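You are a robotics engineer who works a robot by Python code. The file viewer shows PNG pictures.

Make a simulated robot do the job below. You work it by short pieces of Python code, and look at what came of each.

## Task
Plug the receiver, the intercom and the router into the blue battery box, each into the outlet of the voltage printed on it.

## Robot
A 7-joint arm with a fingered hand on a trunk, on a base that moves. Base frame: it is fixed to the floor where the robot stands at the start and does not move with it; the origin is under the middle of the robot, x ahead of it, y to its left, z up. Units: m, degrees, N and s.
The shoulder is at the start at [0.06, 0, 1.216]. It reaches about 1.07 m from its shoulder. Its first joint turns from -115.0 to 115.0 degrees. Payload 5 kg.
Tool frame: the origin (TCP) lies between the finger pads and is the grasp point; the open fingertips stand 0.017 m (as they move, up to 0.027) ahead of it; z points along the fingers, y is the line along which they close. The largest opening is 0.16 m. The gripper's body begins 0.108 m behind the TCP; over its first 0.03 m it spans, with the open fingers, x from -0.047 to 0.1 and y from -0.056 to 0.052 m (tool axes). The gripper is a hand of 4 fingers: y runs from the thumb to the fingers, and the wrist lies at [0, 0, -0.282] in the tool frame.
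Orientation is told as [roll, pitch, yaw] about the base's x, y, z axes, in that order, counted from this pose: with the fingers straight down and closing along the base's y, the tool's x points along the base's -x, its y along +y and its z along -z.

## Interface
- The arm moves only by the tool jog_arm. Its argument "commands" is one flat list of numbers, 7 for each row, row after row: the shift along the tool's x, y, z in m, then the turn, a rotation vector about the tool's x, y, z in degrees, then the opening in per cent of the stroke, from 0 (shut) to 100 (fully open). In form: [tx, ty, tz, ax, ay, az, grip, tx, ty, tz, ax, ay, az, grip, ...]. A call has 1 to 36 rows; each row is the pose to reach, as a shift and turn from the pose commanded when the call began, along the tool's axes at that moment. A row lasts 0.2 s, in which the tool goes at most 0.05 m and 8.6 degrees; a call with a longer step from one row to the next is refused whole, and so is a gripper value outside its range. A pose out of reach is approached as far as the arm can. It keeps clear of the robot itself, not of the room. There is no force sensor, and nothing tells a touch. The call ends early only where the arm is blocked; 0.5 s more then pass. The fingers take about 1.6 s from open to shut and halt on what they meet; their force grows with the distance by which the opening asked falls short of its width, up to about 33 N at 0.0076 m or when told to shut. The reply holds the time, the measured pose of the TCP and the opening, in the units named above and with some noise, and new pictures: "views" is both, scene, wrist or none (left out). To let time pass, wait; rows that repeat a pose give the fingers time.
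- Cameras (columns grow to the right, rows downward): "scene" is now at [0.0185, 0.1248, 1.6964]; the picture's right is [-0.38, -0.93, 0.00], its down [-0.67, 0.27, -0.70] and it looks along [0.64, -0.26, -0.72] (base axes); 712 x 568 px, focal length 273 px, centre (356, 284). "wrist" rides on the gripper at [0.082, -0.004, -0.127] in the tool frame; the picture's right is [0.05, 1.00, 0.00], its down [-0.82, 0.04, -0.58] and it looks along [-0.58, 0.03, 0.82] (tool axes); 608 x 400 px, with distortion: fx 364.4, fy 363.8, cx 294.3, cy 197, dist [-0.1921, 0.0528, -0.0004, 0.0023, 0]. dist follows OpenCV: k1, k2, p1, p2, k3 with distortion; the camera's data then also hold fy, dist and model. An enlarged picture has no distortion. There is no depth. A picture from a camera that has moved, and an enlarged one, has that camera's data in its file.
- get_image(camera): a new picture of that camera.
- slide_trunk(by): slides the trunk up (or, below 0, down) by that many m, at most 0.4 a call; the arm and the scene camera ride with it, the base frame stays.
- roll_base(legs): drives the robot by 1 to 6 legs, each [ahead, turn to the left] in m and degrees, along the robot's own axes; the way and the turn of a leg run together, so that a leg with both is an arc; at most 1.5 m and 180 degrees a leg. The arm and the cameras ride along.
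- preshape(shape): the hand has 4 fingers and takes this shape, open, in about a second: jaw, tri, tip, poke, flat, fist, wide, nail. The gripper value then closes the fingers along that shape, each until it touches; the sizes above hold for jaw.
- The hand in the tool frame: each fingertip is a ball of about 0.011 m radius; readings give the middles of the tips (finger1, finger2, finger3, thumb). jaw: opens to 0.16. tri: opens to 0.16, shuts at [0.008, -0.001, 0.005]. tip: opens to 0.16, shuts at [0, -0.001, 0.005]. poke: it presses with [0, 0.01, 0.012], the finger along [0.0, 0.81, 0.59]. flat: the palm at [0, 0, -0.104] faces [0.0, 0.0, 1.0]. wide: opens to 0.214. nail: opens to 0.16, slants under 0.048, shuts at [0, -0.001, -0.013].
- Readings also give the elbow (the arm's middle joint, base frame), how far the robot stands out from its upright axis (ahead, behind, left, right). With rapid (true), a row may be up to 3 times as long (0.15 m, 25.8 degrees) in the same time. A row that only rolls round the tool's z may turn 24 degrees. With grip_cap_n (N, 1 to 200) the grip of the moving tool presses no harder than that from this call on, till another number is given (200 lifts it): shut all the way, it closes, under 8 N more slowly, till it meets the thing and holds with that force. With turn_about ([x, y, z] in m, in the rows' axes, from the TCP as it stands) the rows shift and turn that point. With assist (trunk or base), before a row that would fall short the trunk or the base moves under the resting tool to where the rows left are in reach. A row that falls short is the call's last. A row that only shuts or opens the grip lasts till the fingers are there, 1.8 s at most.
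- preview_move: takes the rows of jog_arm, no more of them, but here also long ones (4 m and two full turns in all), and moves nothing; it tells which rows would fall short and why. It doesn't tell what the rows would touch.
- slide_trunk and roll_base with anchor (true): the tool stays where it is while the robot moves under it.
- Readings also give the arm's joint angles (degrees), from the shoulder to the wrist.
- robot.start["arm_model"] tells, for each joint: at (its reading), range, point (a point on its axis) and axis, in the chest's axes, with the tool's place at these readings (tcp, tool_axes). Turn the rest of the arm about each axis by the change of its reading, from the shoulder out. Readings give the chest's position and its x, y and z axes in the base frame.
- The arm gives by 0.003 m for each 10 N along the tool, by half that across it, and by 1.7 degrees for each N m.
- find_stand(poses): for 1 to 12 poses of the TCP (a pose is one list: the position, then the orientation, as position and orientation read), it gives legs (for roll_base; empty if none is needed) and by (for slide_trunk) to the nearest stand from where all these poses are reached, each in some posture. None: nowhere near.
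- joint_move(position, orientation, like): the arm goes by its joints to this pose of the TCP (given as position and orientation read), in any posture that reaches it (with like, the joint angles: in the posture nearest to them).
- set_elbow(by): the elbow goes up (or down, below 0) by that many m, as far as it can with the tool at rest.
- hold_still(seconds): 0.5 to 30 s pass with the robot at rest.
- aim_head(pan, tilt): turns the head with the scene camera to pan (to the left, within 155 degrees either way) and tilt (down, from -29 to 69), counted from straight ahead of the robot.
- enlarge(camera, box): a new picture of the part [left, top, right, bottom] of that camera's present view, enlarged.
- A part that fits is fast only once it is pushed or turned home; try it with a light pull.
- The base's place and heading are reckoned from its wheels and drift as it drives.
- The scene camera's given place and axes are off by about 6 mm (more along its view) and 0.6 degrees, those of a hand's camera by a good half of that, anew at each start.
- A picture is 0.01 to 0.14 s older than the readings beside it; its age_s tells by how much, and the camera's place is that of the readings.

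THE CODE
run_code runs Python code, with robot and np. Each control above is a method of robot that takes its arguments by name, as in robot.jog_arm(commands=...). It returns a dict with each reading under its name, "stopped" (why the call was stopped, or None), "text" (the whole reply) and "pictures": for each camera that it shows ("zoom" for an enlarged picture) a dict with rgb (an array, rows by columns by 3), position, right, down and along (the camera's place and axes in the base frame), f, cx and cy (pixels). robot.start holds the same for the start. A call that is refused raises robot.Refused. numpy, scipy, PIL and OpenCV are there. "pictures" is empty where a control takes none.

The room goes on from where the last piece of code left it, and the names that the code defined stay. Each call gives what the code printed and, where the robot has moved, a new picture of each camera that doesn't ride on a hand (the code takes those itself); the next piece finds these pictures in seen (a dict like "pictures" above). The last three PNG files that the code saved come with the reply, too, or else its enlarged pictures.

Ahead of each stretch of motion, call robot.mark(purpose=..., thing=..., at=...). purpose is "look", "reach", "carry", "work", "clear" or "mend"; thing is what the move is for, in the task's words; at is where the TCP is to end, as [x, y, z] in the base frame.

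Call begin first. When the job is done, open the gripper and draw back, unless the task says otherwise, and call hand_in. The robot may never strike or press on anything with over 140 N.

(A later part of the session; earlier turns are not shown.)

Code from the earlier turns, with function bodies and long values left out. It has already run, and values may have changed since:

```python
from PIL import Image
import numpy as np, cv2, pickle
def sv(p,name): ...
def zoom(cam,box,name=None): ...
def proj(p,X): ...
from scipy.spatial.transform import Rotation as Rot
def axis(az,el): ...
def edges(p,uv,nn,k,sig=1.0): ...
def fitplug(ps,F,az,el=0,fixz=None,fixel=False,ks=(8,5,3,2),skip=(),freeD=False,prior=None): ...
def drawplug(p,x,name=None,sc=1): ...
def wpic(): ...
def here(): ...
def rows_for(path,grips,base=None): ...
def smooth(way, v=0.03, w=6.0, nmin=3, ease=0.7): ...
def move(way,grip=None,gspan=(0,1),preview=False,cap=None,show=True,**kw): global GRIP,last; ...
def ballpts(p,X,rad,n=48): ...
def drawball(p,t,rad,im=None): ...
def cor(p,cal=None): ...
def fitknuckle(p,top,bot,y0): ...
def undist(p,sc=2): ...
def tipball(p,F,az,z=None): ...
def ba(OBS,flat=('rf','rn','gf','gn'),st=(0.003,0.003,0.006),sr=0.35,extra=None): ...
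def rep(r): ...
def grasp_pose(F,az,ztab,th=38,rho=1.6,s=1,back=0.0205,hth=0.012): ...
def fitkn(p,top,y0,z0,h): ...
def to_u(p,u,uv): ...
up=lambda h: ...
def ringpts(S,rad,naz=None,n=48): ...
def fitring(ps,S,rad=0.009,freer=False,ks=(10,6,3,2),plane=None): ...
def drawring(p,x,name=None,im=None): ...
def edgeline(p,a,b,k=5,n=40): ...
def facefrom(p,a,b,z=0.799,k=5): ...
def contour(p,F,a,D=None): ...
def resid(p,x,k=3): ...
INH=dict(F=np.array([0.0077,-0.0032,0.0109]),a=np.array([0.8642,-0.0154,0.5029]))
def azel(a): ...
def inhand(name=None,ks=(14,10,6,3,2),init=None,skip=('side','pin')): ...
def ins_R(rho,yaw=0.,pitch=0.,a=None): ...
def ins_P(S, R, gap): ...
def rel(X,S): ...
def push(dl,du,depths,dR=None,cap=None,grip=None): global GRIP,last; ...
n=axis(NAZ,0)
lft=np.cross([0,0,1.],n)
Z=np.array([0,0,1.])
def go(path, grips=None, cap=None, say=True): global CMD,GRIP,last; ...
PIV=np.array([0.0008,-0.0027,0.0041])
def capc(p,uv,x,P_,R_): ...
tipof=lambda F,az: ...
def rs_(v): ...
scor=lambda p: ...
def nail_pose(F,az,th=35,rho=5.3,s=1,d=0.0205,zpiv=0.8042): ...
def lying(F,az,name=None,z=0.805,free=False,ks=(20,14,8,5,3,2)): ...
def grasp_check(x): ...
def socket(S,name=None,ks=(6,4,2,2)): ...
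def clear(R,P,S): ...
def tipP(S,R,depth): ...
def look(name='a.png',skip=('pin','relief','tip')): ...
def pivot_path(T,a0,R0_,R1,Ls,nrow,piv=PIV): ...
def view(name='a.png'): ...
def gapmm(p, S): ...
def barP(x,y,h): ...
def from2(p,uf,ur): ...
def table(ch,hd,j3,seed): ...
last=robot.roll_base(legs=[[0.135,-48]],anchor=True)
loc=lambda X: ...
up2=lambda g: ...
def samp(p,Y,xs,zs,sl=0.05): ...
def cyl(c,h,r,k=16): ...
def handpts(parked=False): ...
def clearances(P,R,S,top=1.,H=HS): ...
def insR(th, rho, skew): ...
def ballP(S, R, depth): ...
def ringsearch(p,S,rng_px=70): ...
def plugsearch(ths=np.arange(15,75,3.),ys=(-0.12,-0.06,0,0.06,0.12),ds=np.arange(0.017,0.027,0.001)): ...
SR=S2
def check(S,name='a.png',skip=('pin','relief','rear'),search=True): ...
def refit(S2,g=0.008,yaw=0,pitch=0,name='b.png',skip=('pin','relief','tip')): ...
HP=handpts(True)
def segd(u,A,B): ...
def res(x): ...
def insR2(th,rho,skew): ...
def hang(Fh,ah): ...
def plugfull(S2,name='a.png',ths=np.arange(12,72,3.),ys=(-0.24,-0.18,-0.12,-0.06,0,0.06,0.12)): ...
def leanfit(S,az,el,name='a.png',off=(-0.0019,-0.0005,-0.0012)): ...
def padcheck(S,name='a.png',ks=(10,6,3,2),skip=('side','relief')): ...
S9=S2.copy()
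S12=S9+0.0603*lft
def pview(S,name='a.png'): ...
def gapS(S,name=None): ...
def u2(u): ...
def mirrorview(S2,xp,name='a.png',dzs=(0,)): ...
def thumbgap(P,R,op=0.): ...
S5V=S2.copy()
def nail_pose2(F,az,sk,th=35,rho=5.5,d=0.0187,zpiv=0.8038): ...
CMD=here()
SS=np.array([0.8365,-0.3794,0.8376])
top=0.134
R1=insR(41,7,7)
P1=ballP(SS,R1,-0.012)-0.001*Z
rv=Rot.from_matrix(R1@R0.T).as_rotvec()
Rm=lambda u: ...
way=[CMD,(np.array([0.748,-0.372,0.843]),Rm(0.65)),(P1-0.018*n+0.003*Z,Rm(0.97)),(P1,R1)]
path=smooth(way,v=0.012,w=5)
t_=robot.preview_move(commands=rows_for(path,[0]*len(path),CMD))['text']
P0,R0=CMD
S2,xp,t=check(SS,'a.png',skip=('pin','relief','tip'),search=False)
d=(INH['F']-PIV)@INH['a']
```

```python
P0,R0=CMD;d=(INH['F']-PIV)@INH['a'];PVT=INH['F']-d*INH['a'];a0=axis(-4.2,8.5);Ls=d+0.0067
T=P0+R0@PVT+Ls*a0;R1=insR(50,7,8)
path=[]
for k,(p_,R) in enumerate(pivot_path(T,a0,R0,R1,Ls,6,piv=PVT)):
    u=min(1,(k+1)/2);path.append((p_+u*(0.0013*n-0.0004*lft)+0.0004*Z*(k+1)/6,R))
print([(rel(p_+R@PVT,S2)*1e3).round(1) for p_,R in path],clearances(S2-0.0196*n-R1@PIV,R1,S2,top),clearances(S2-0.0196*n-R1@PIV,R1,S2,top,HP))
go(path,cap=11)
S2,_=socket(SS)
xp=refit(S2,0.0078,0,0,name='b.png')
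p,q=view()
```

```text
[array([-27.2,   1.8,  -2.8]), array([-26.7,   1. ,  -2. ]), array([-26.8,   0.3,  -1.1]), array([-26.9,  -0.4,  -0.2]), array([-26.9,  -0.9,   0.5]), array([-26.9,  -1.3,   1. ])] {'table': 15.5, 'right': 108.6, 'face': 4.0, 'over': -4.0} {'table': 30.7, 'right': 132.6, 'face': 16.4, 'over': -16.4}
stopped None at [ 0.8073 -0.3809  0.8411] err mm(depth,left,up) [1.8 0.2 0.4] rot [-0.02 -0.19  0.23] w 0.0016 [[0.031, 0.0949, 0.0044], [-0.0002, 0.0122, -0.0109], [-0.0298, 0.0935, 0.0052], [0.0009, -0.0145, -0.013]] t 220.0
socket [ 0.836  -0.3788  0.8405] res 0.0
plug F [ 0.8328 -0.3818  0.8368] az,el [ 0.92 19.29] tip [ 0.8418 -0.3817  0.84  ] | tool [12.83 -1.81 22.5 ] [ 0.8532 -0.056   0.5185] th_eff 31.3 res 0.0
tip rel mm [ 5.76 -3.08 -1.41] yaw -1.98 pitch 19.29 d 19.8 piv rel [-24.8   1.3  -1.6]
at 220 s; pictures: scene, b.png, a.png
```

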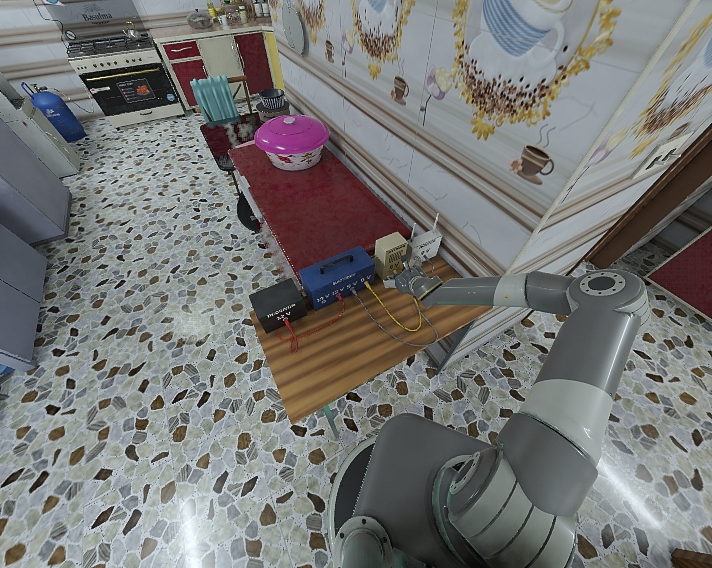

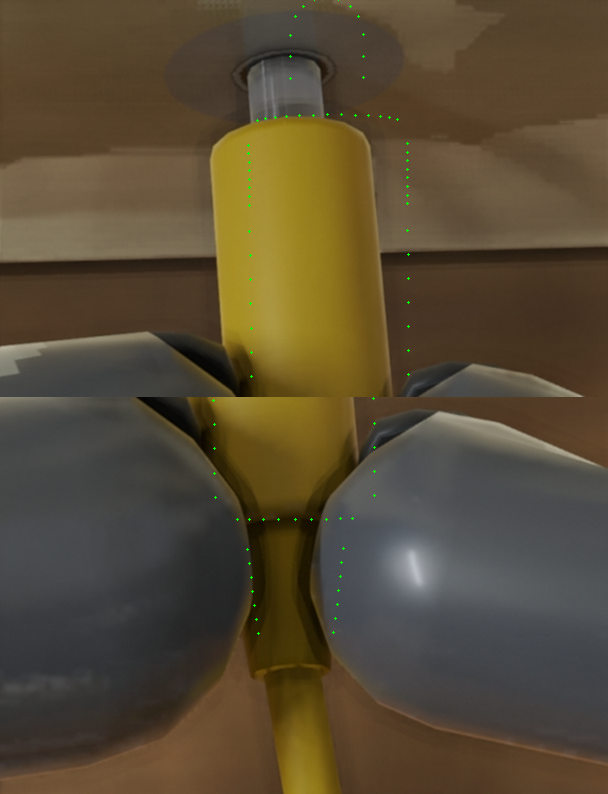

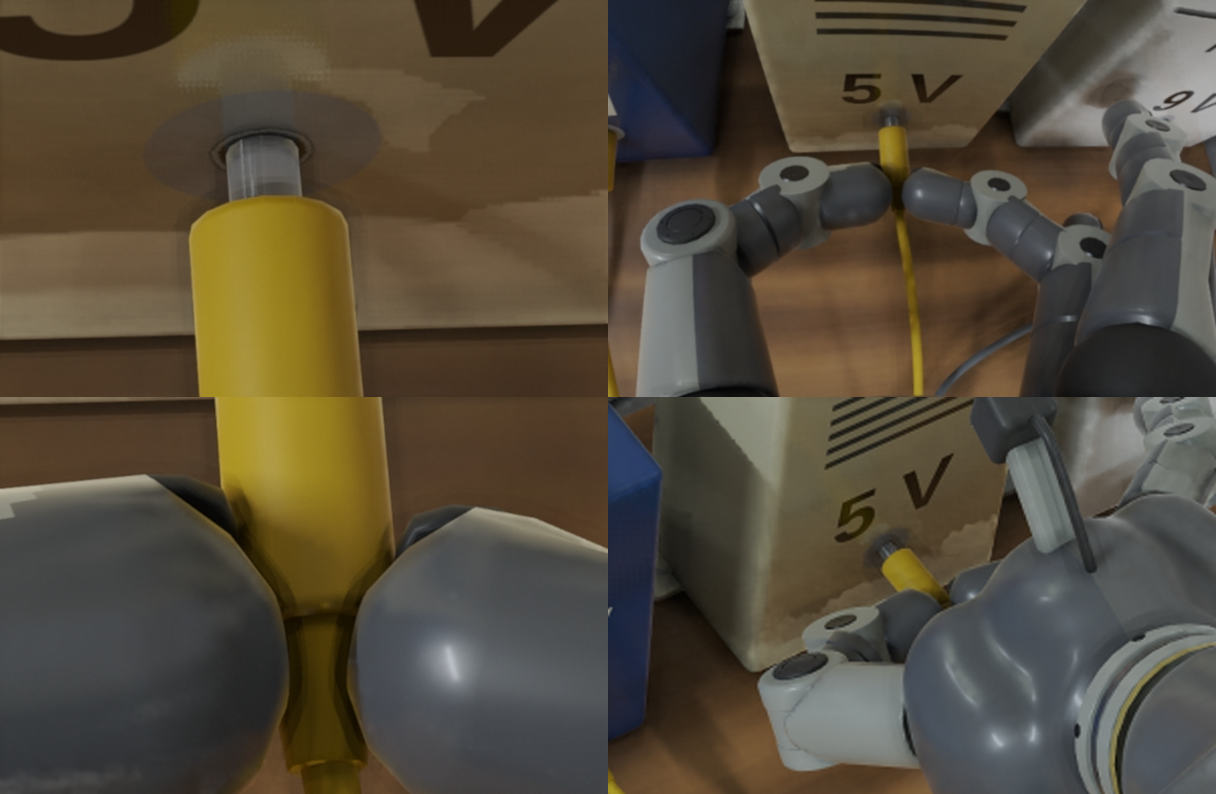

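```python
w=wpic();C=np.array(cor(w)['position']);ray=S2-C;S3=C+ray*(0.8372-C[2])/ray[2];print(S3)
for g_ in (0.0055,0.0065):
    xp=refit(S3,g_,-1,0,name='b.png',skip=('pin','relief','tip','rear'))
```

```text
[ 0.8377 -0.3793  0.8372]
plug F [ 0.8319 -0.3783  0.8396] az,el [ 5.23 15.73] tip [ 0.8409 -0.3774  0.8422] | tool [14.49 -4.91 19.53] [ 0.8197 -0.1361  0.5564] th_eff 34.2 res 0.0
tip rel mm [3.38 1.6  4.22] yaw 2.33 pitch 15.73 d 20.1 piv rel [-26.5   1.9   1.7]
plug F [ 0.8297 -0.3786  0.8382] az,el [ 1.64 -0.72] tip [ 0.8391 -0.3784  0.8381] | tool [12.05 -4.53 18.77] [ 0.6239 -0.1154  0.773 ] th_eff 51.1 res 0.0
tip rel mm [1.45 0.94 0.95] yaw -1.26 pitch -0.72 d 18.6 piv rel [-26.5   1.9   1.7]
at 220 s; pictures: b.png
```

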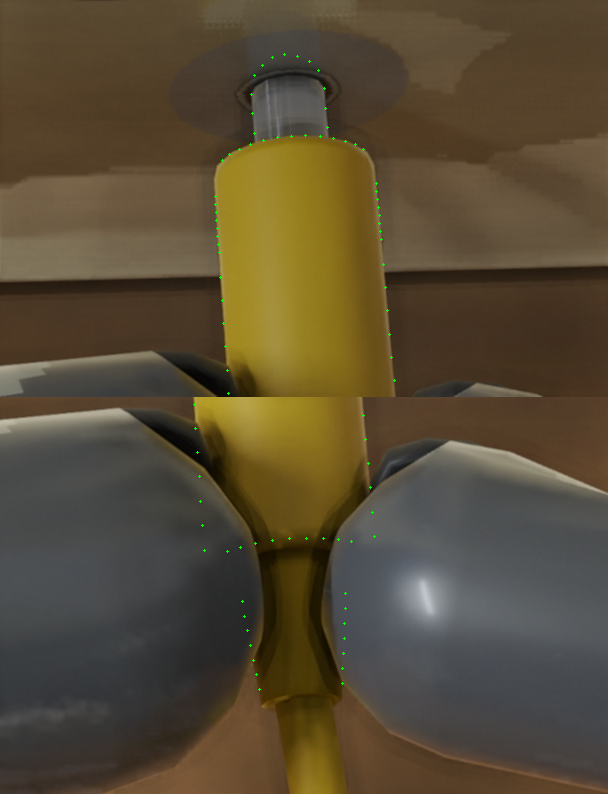

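```python
P0,R0=CMD
go([CMD]+smooth([CMD,(P0+0.0125*n+0.0006*Z-0.0003*lft,R0)],v=0.002),cap=22)
SS=np.array([0.8365,-0.379,0.8375])
p,q=view();print('gap',gapmm(p,SS))
```

```text
stopped None at [ 0.8137 -0.381   0.8414] err mm(depth,left,up) [-4.2  0.1  0. ] rot [ 0.08 -0.01  0.2 ] w 0.0011 [[0.0311, 0.0951, 0.0044], [-0.0002, 0.0122, -0.0109], [-0.0298, 0.0948, 0.005], [0.0009, -0.0145, -0.013]] t 221.7
Traceback (most recent call last):
  File "code177", line 4, in <module>
    p,q=view();print('gap',gapmm(p,SS))
                           ~~~~~^^^^^^
  File "code75", line 6, in gapmm
    p=cor(p);x,e=fitring([p],ringsearch(p,np.array(S)),rad=RING,ks=(5,3,2));S2=x[:3]
                             ~~~~~~~~~~^^^^^^^^^^^^^^^
  File "code93", line 10, in ringsearch
    o,dr=ray(p,projN(p,S)[0]+best[1:]);return o+dr*np.linalg.norm(S-o)
         ~~~^^^^^^^^^^^^^^^^^^^^^^^^^^
TypeError: 'numpy.ndarray' object is not callable
at 222 s; pictures: scene, a.png
```

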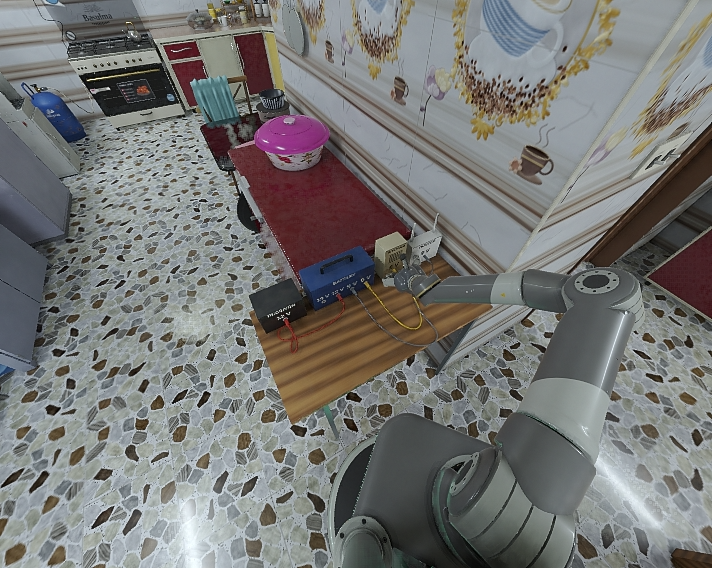

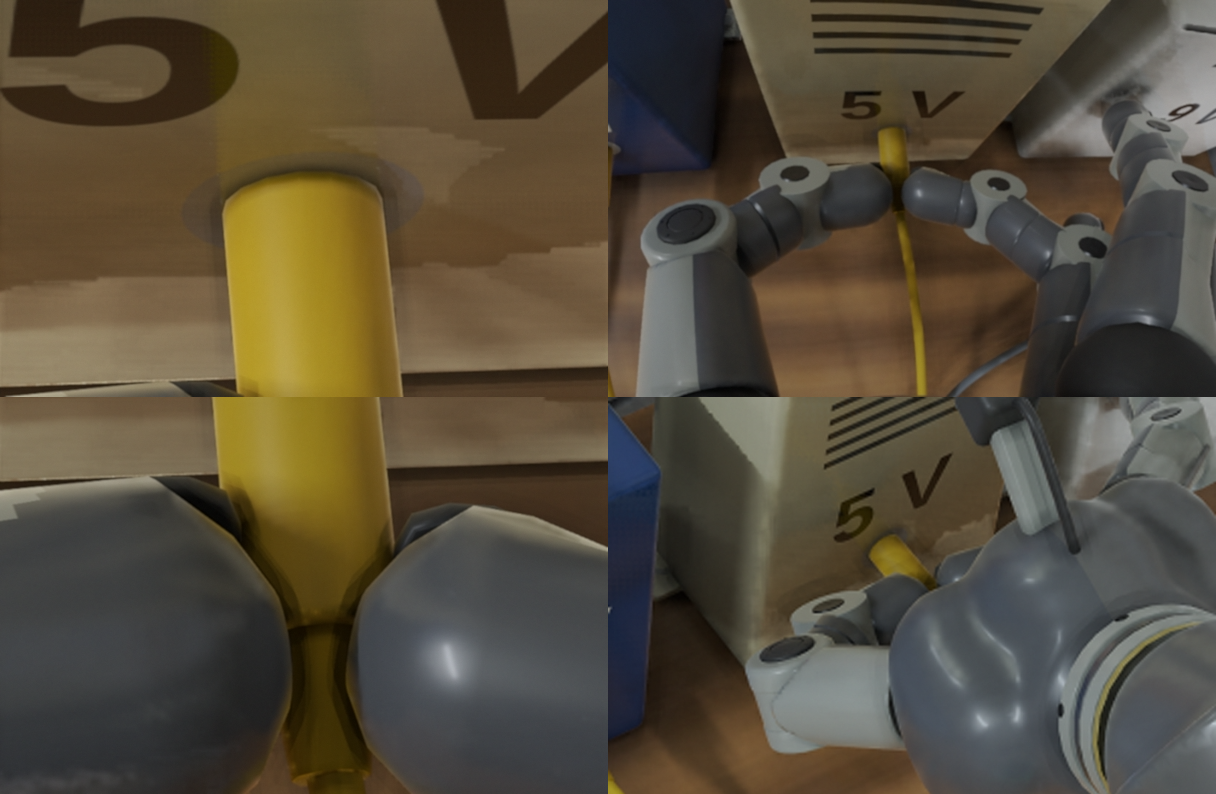

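```python
import linecache,ast
for k,v in list(linecache.cache.items()):
    if k.startswith('code') and len(v)>2:
        src=''.join(v[2])
        if 'def ray(' in src and 'linecache' not in src:
            for node in ast.parse(src).body:
                if isinstance(node,ast.FunctionDef) and node.name=='ray': s_=ast.get_source_segment(src,node)
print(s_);exec(s_)
print('gap',gapmm(p,SS))
```

```text
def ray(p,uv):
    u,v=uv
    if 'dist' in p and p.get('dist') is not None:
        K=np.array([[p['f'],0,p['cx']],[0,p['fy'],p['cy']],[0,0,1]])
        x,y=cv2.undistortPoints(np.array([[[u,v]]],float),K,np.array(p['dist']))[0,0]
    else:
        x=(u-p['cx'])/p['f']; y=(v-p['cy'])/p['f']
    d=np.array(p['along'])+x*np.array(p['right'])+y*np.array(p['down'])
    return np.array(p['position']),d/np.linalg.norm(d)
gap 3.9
at 222 s; pictures: none, as the robot has not moved
```

```python
robot.mark(purpose='work',thing='light pull on the yellow plug in the intercom',at=[0.810,-0.381,0.841])
P0,R0=CMD
go([(P0-k*n-min(1,k/0.006)*0.0003*Z,R0) for k in (0.002,0.0045,0.0065,0.008,0.009)],cap=4)
p,q=view()
sc=scor(seen['scene']);c=proj(sc,[0.78,-0.47,0.83]);s=zoom('scene',[c[0]-30,c[1]-24,c[0]+30,c[1]+24],'b.png')
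```

```text
stopped None at [ 0.8099 -0.3816  0.8417] err mm(depth,left,up) [ 0.9 -0.3  0.6] rot [ 0.01 -0.01  0.16] w 0.0017 [[0.03, 0.0997, 0.0017], [0.0004, 0.01, -0.0114], [-0.0301, 0.1019, 0.0024], [-0.0006, -0.0157, -0.0129]] t 223.2
at 223 s; pictures: scene, a.png, b.png
```

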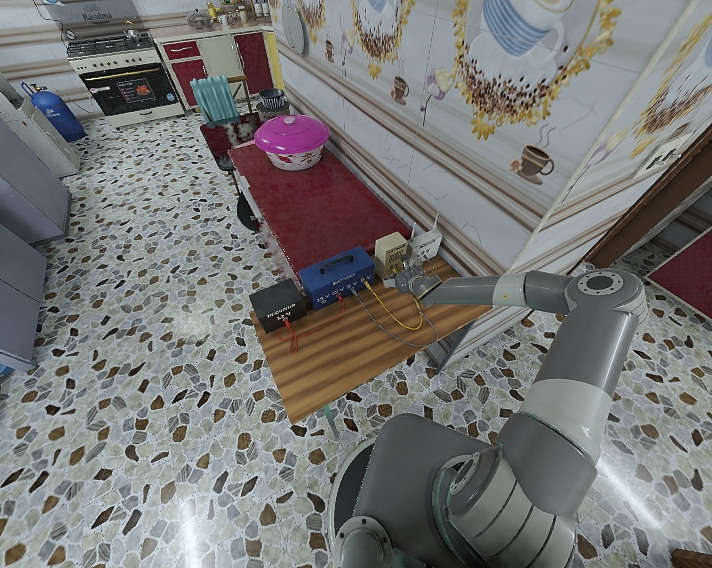

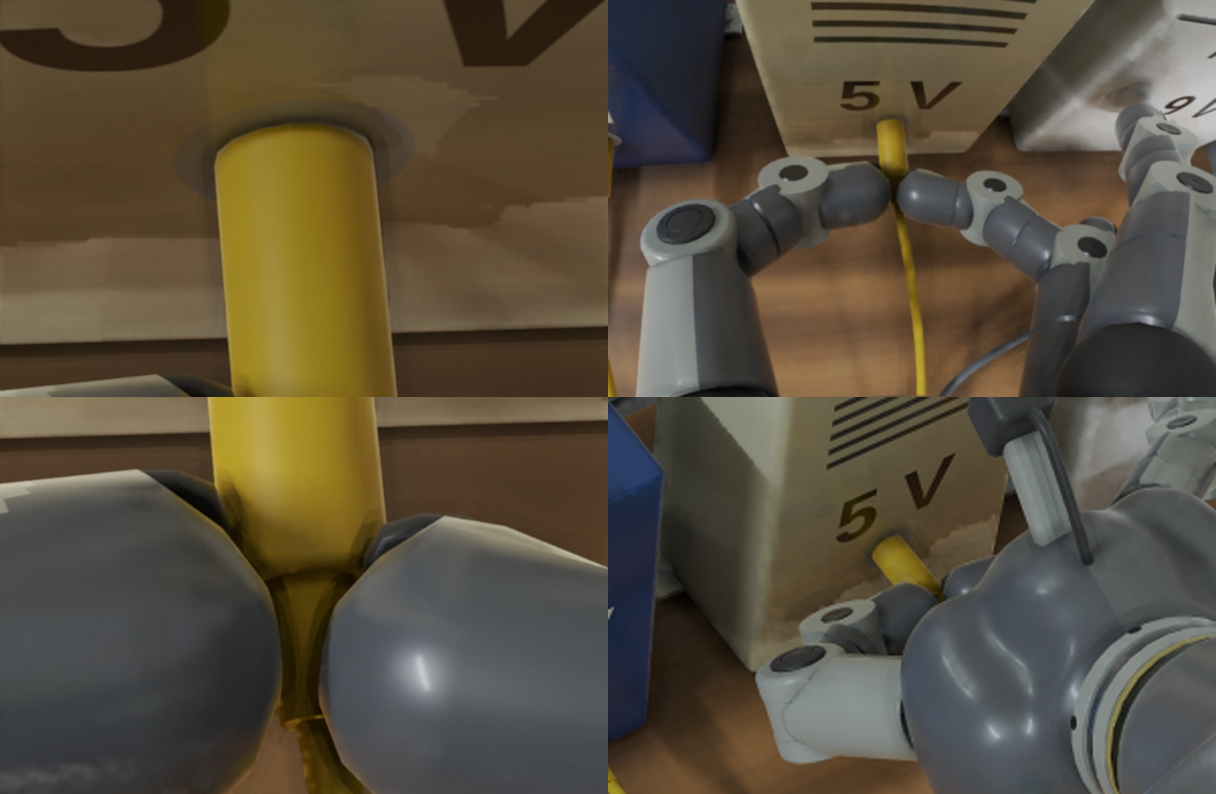

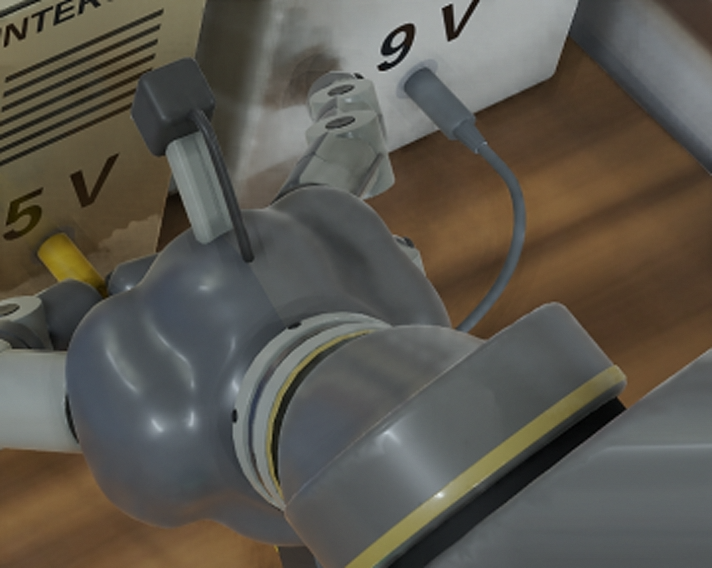

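```python
P0,R0=CMD;Pe=np.array([0.715,-0.36,0.955]);Re=insR(50,7,3)
robot.mark(purpose='clear',thing='yellow plug in the intercom',at=list(map(float,Pe)))
path=[CMD]+smooth([CMD,(P0+0.028*Z-0.011*n,R0),(Pe,Re)],v=0.018)
gs=[10,10,10,12]+list(np.linspace(20,100,len(path)-4))
path+=[path[-1]]*2;gs+=[100,100]
print(len(path),robot.preview_move(commands=rows_for(path,gs,CMD))['text'])
go(path,gs,cap=10)
sv(wpic(),'a.png')
```

```text
13 every row is in reach
fingertips at the last pose, as now bent (base frame): [[0.735, -0.458, 0.988], [0.705, -0.37, 0.963], [0.697, -0.465, 0.942], [0.704, -0.345, 0.96]]
stopped None at [ 0.7155 -0.3597  0.9544] err mm(depth,left,up) [ 0.5  0.3 -0.6] rot [ 0.   -0.12 -0.24] w 0.1596 [[0.0292, 0.1252, -0.0153], [0.0001, 0.0911, 0.0057], [-0.0299, 0.1223, -0.0128], [-0.0007, -0.0931, 0.004]] t 227.1
at 227 s; pictures: scene, a.png
```

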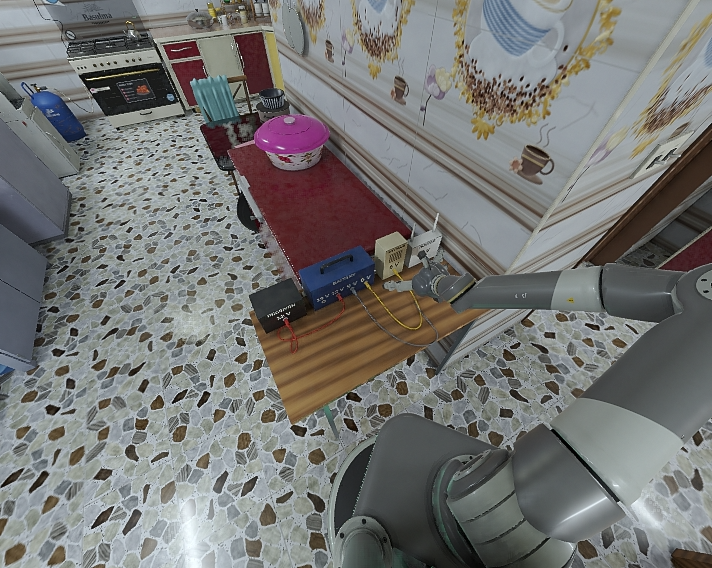

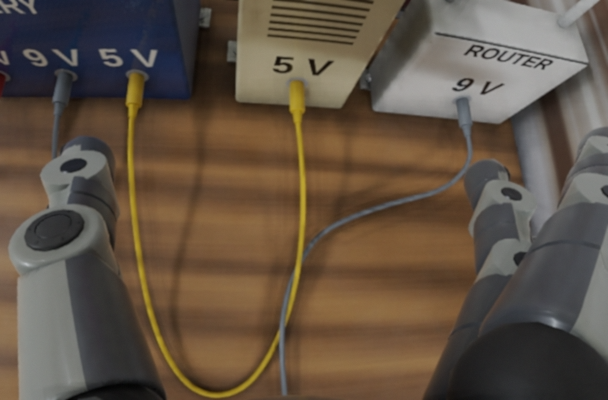

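```python
sc=scor(seen['scene']);ims=[]
SI=np.array([0.8365,-0.3795,0.8375]);SRC2=np.array([0.8136,0.080,0.8375])
for S in (SRC2,S12,S9,S5V,SI,SR):
    c=proj(sc,S-0.008*n);q=zoom('scene',[c[0]-59,c[1]-47,c[0]+59,c[1]+47]);ims.append(cv2.resize(q['rgb'][234:334,306:406],None,fx=4,fy=4,interpolation=cv2.INTER_CUBIC))
Image.fromarray(np.vstack([np.hstack(ims[:3]),np.hstack(ims[3:])])).save('b.png')
c=proj(sc,[0.74,-0.22,0.82]);zoom('scene',[c[0]-115,c[1]-92,c[0]+115,c[1]+92],'c.png')
w=wpic();ims=[]
for S in (S9,S5V,SI,SR):
    c=np.clip(proj(w,S-0.008*n),[50,33],[558,367]);p=zoom('wrist',[c[0]-50,c[1]-33,c[0]+50,c[1]+33]);ims.append(p['rgb'][:397])
Image.fromarray(np.vstack([np.hstack(ims[:2]),np.hstack(ims[2:])])).save('a.png')
```

```text
at 227 s; pictures: b.png, c.png, a.png
```

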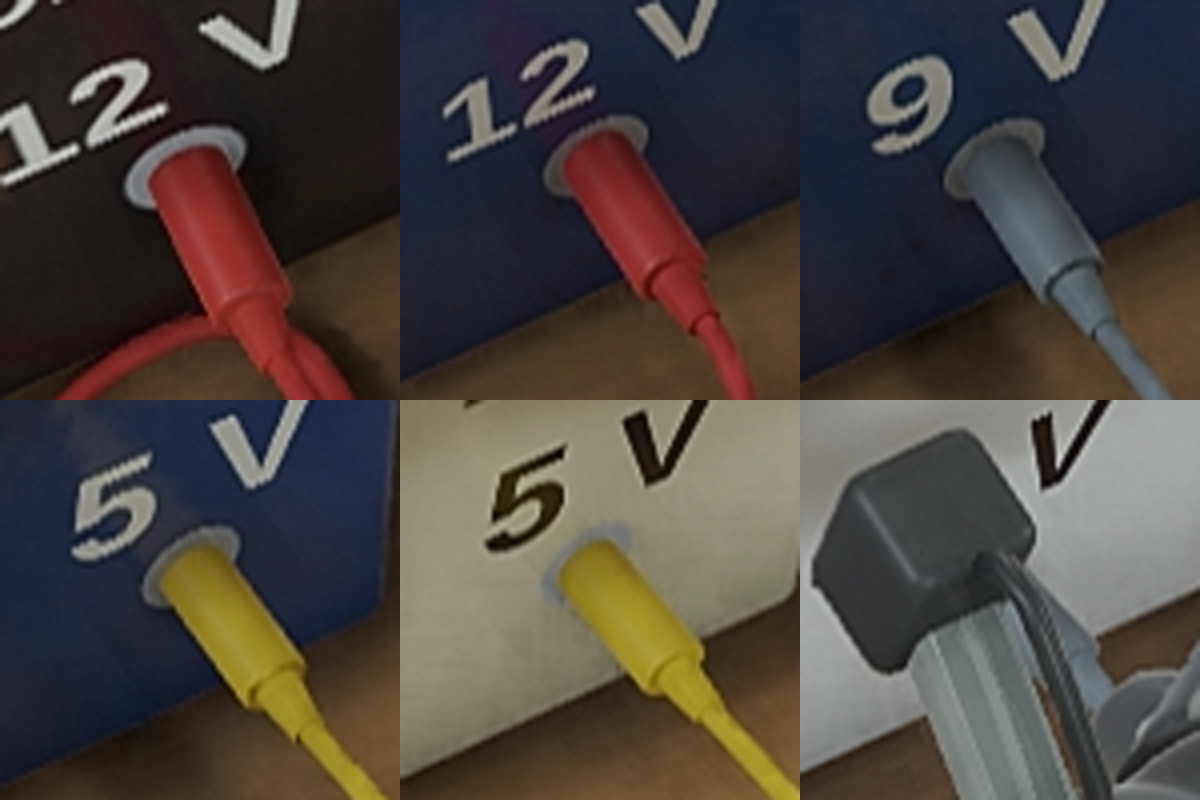

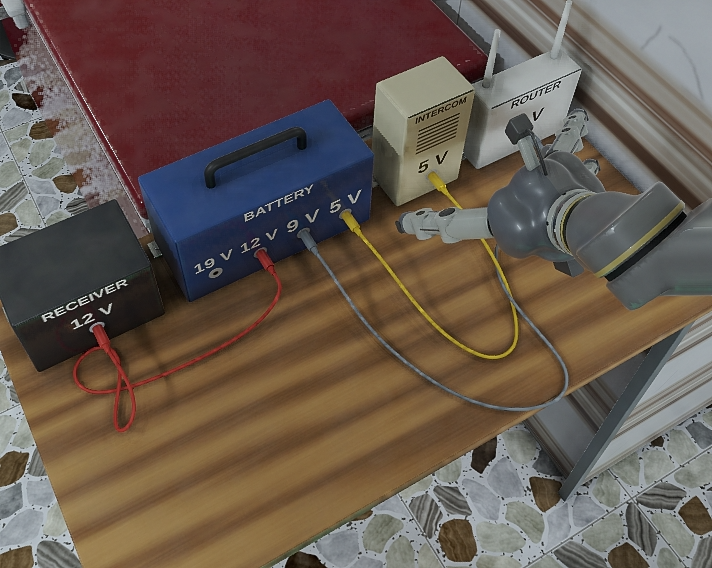

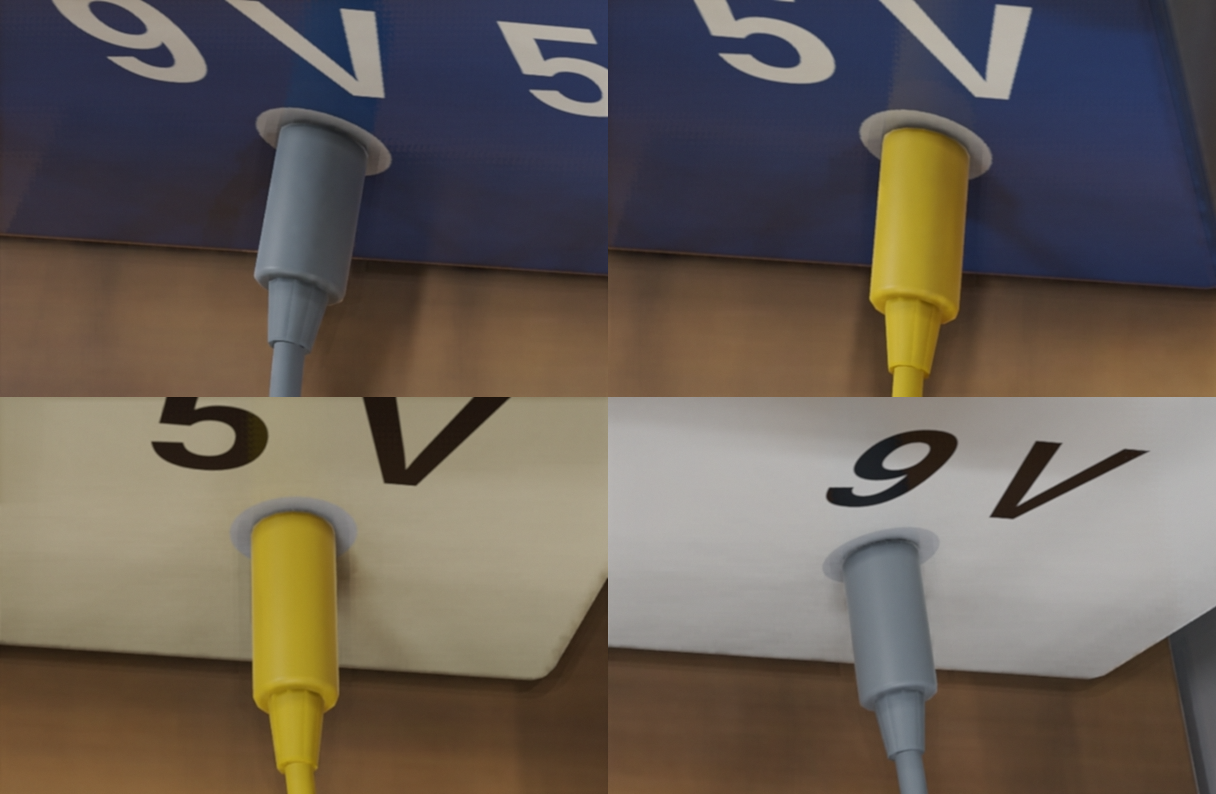

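Request:
hand_in()

```text
Handed in.
```

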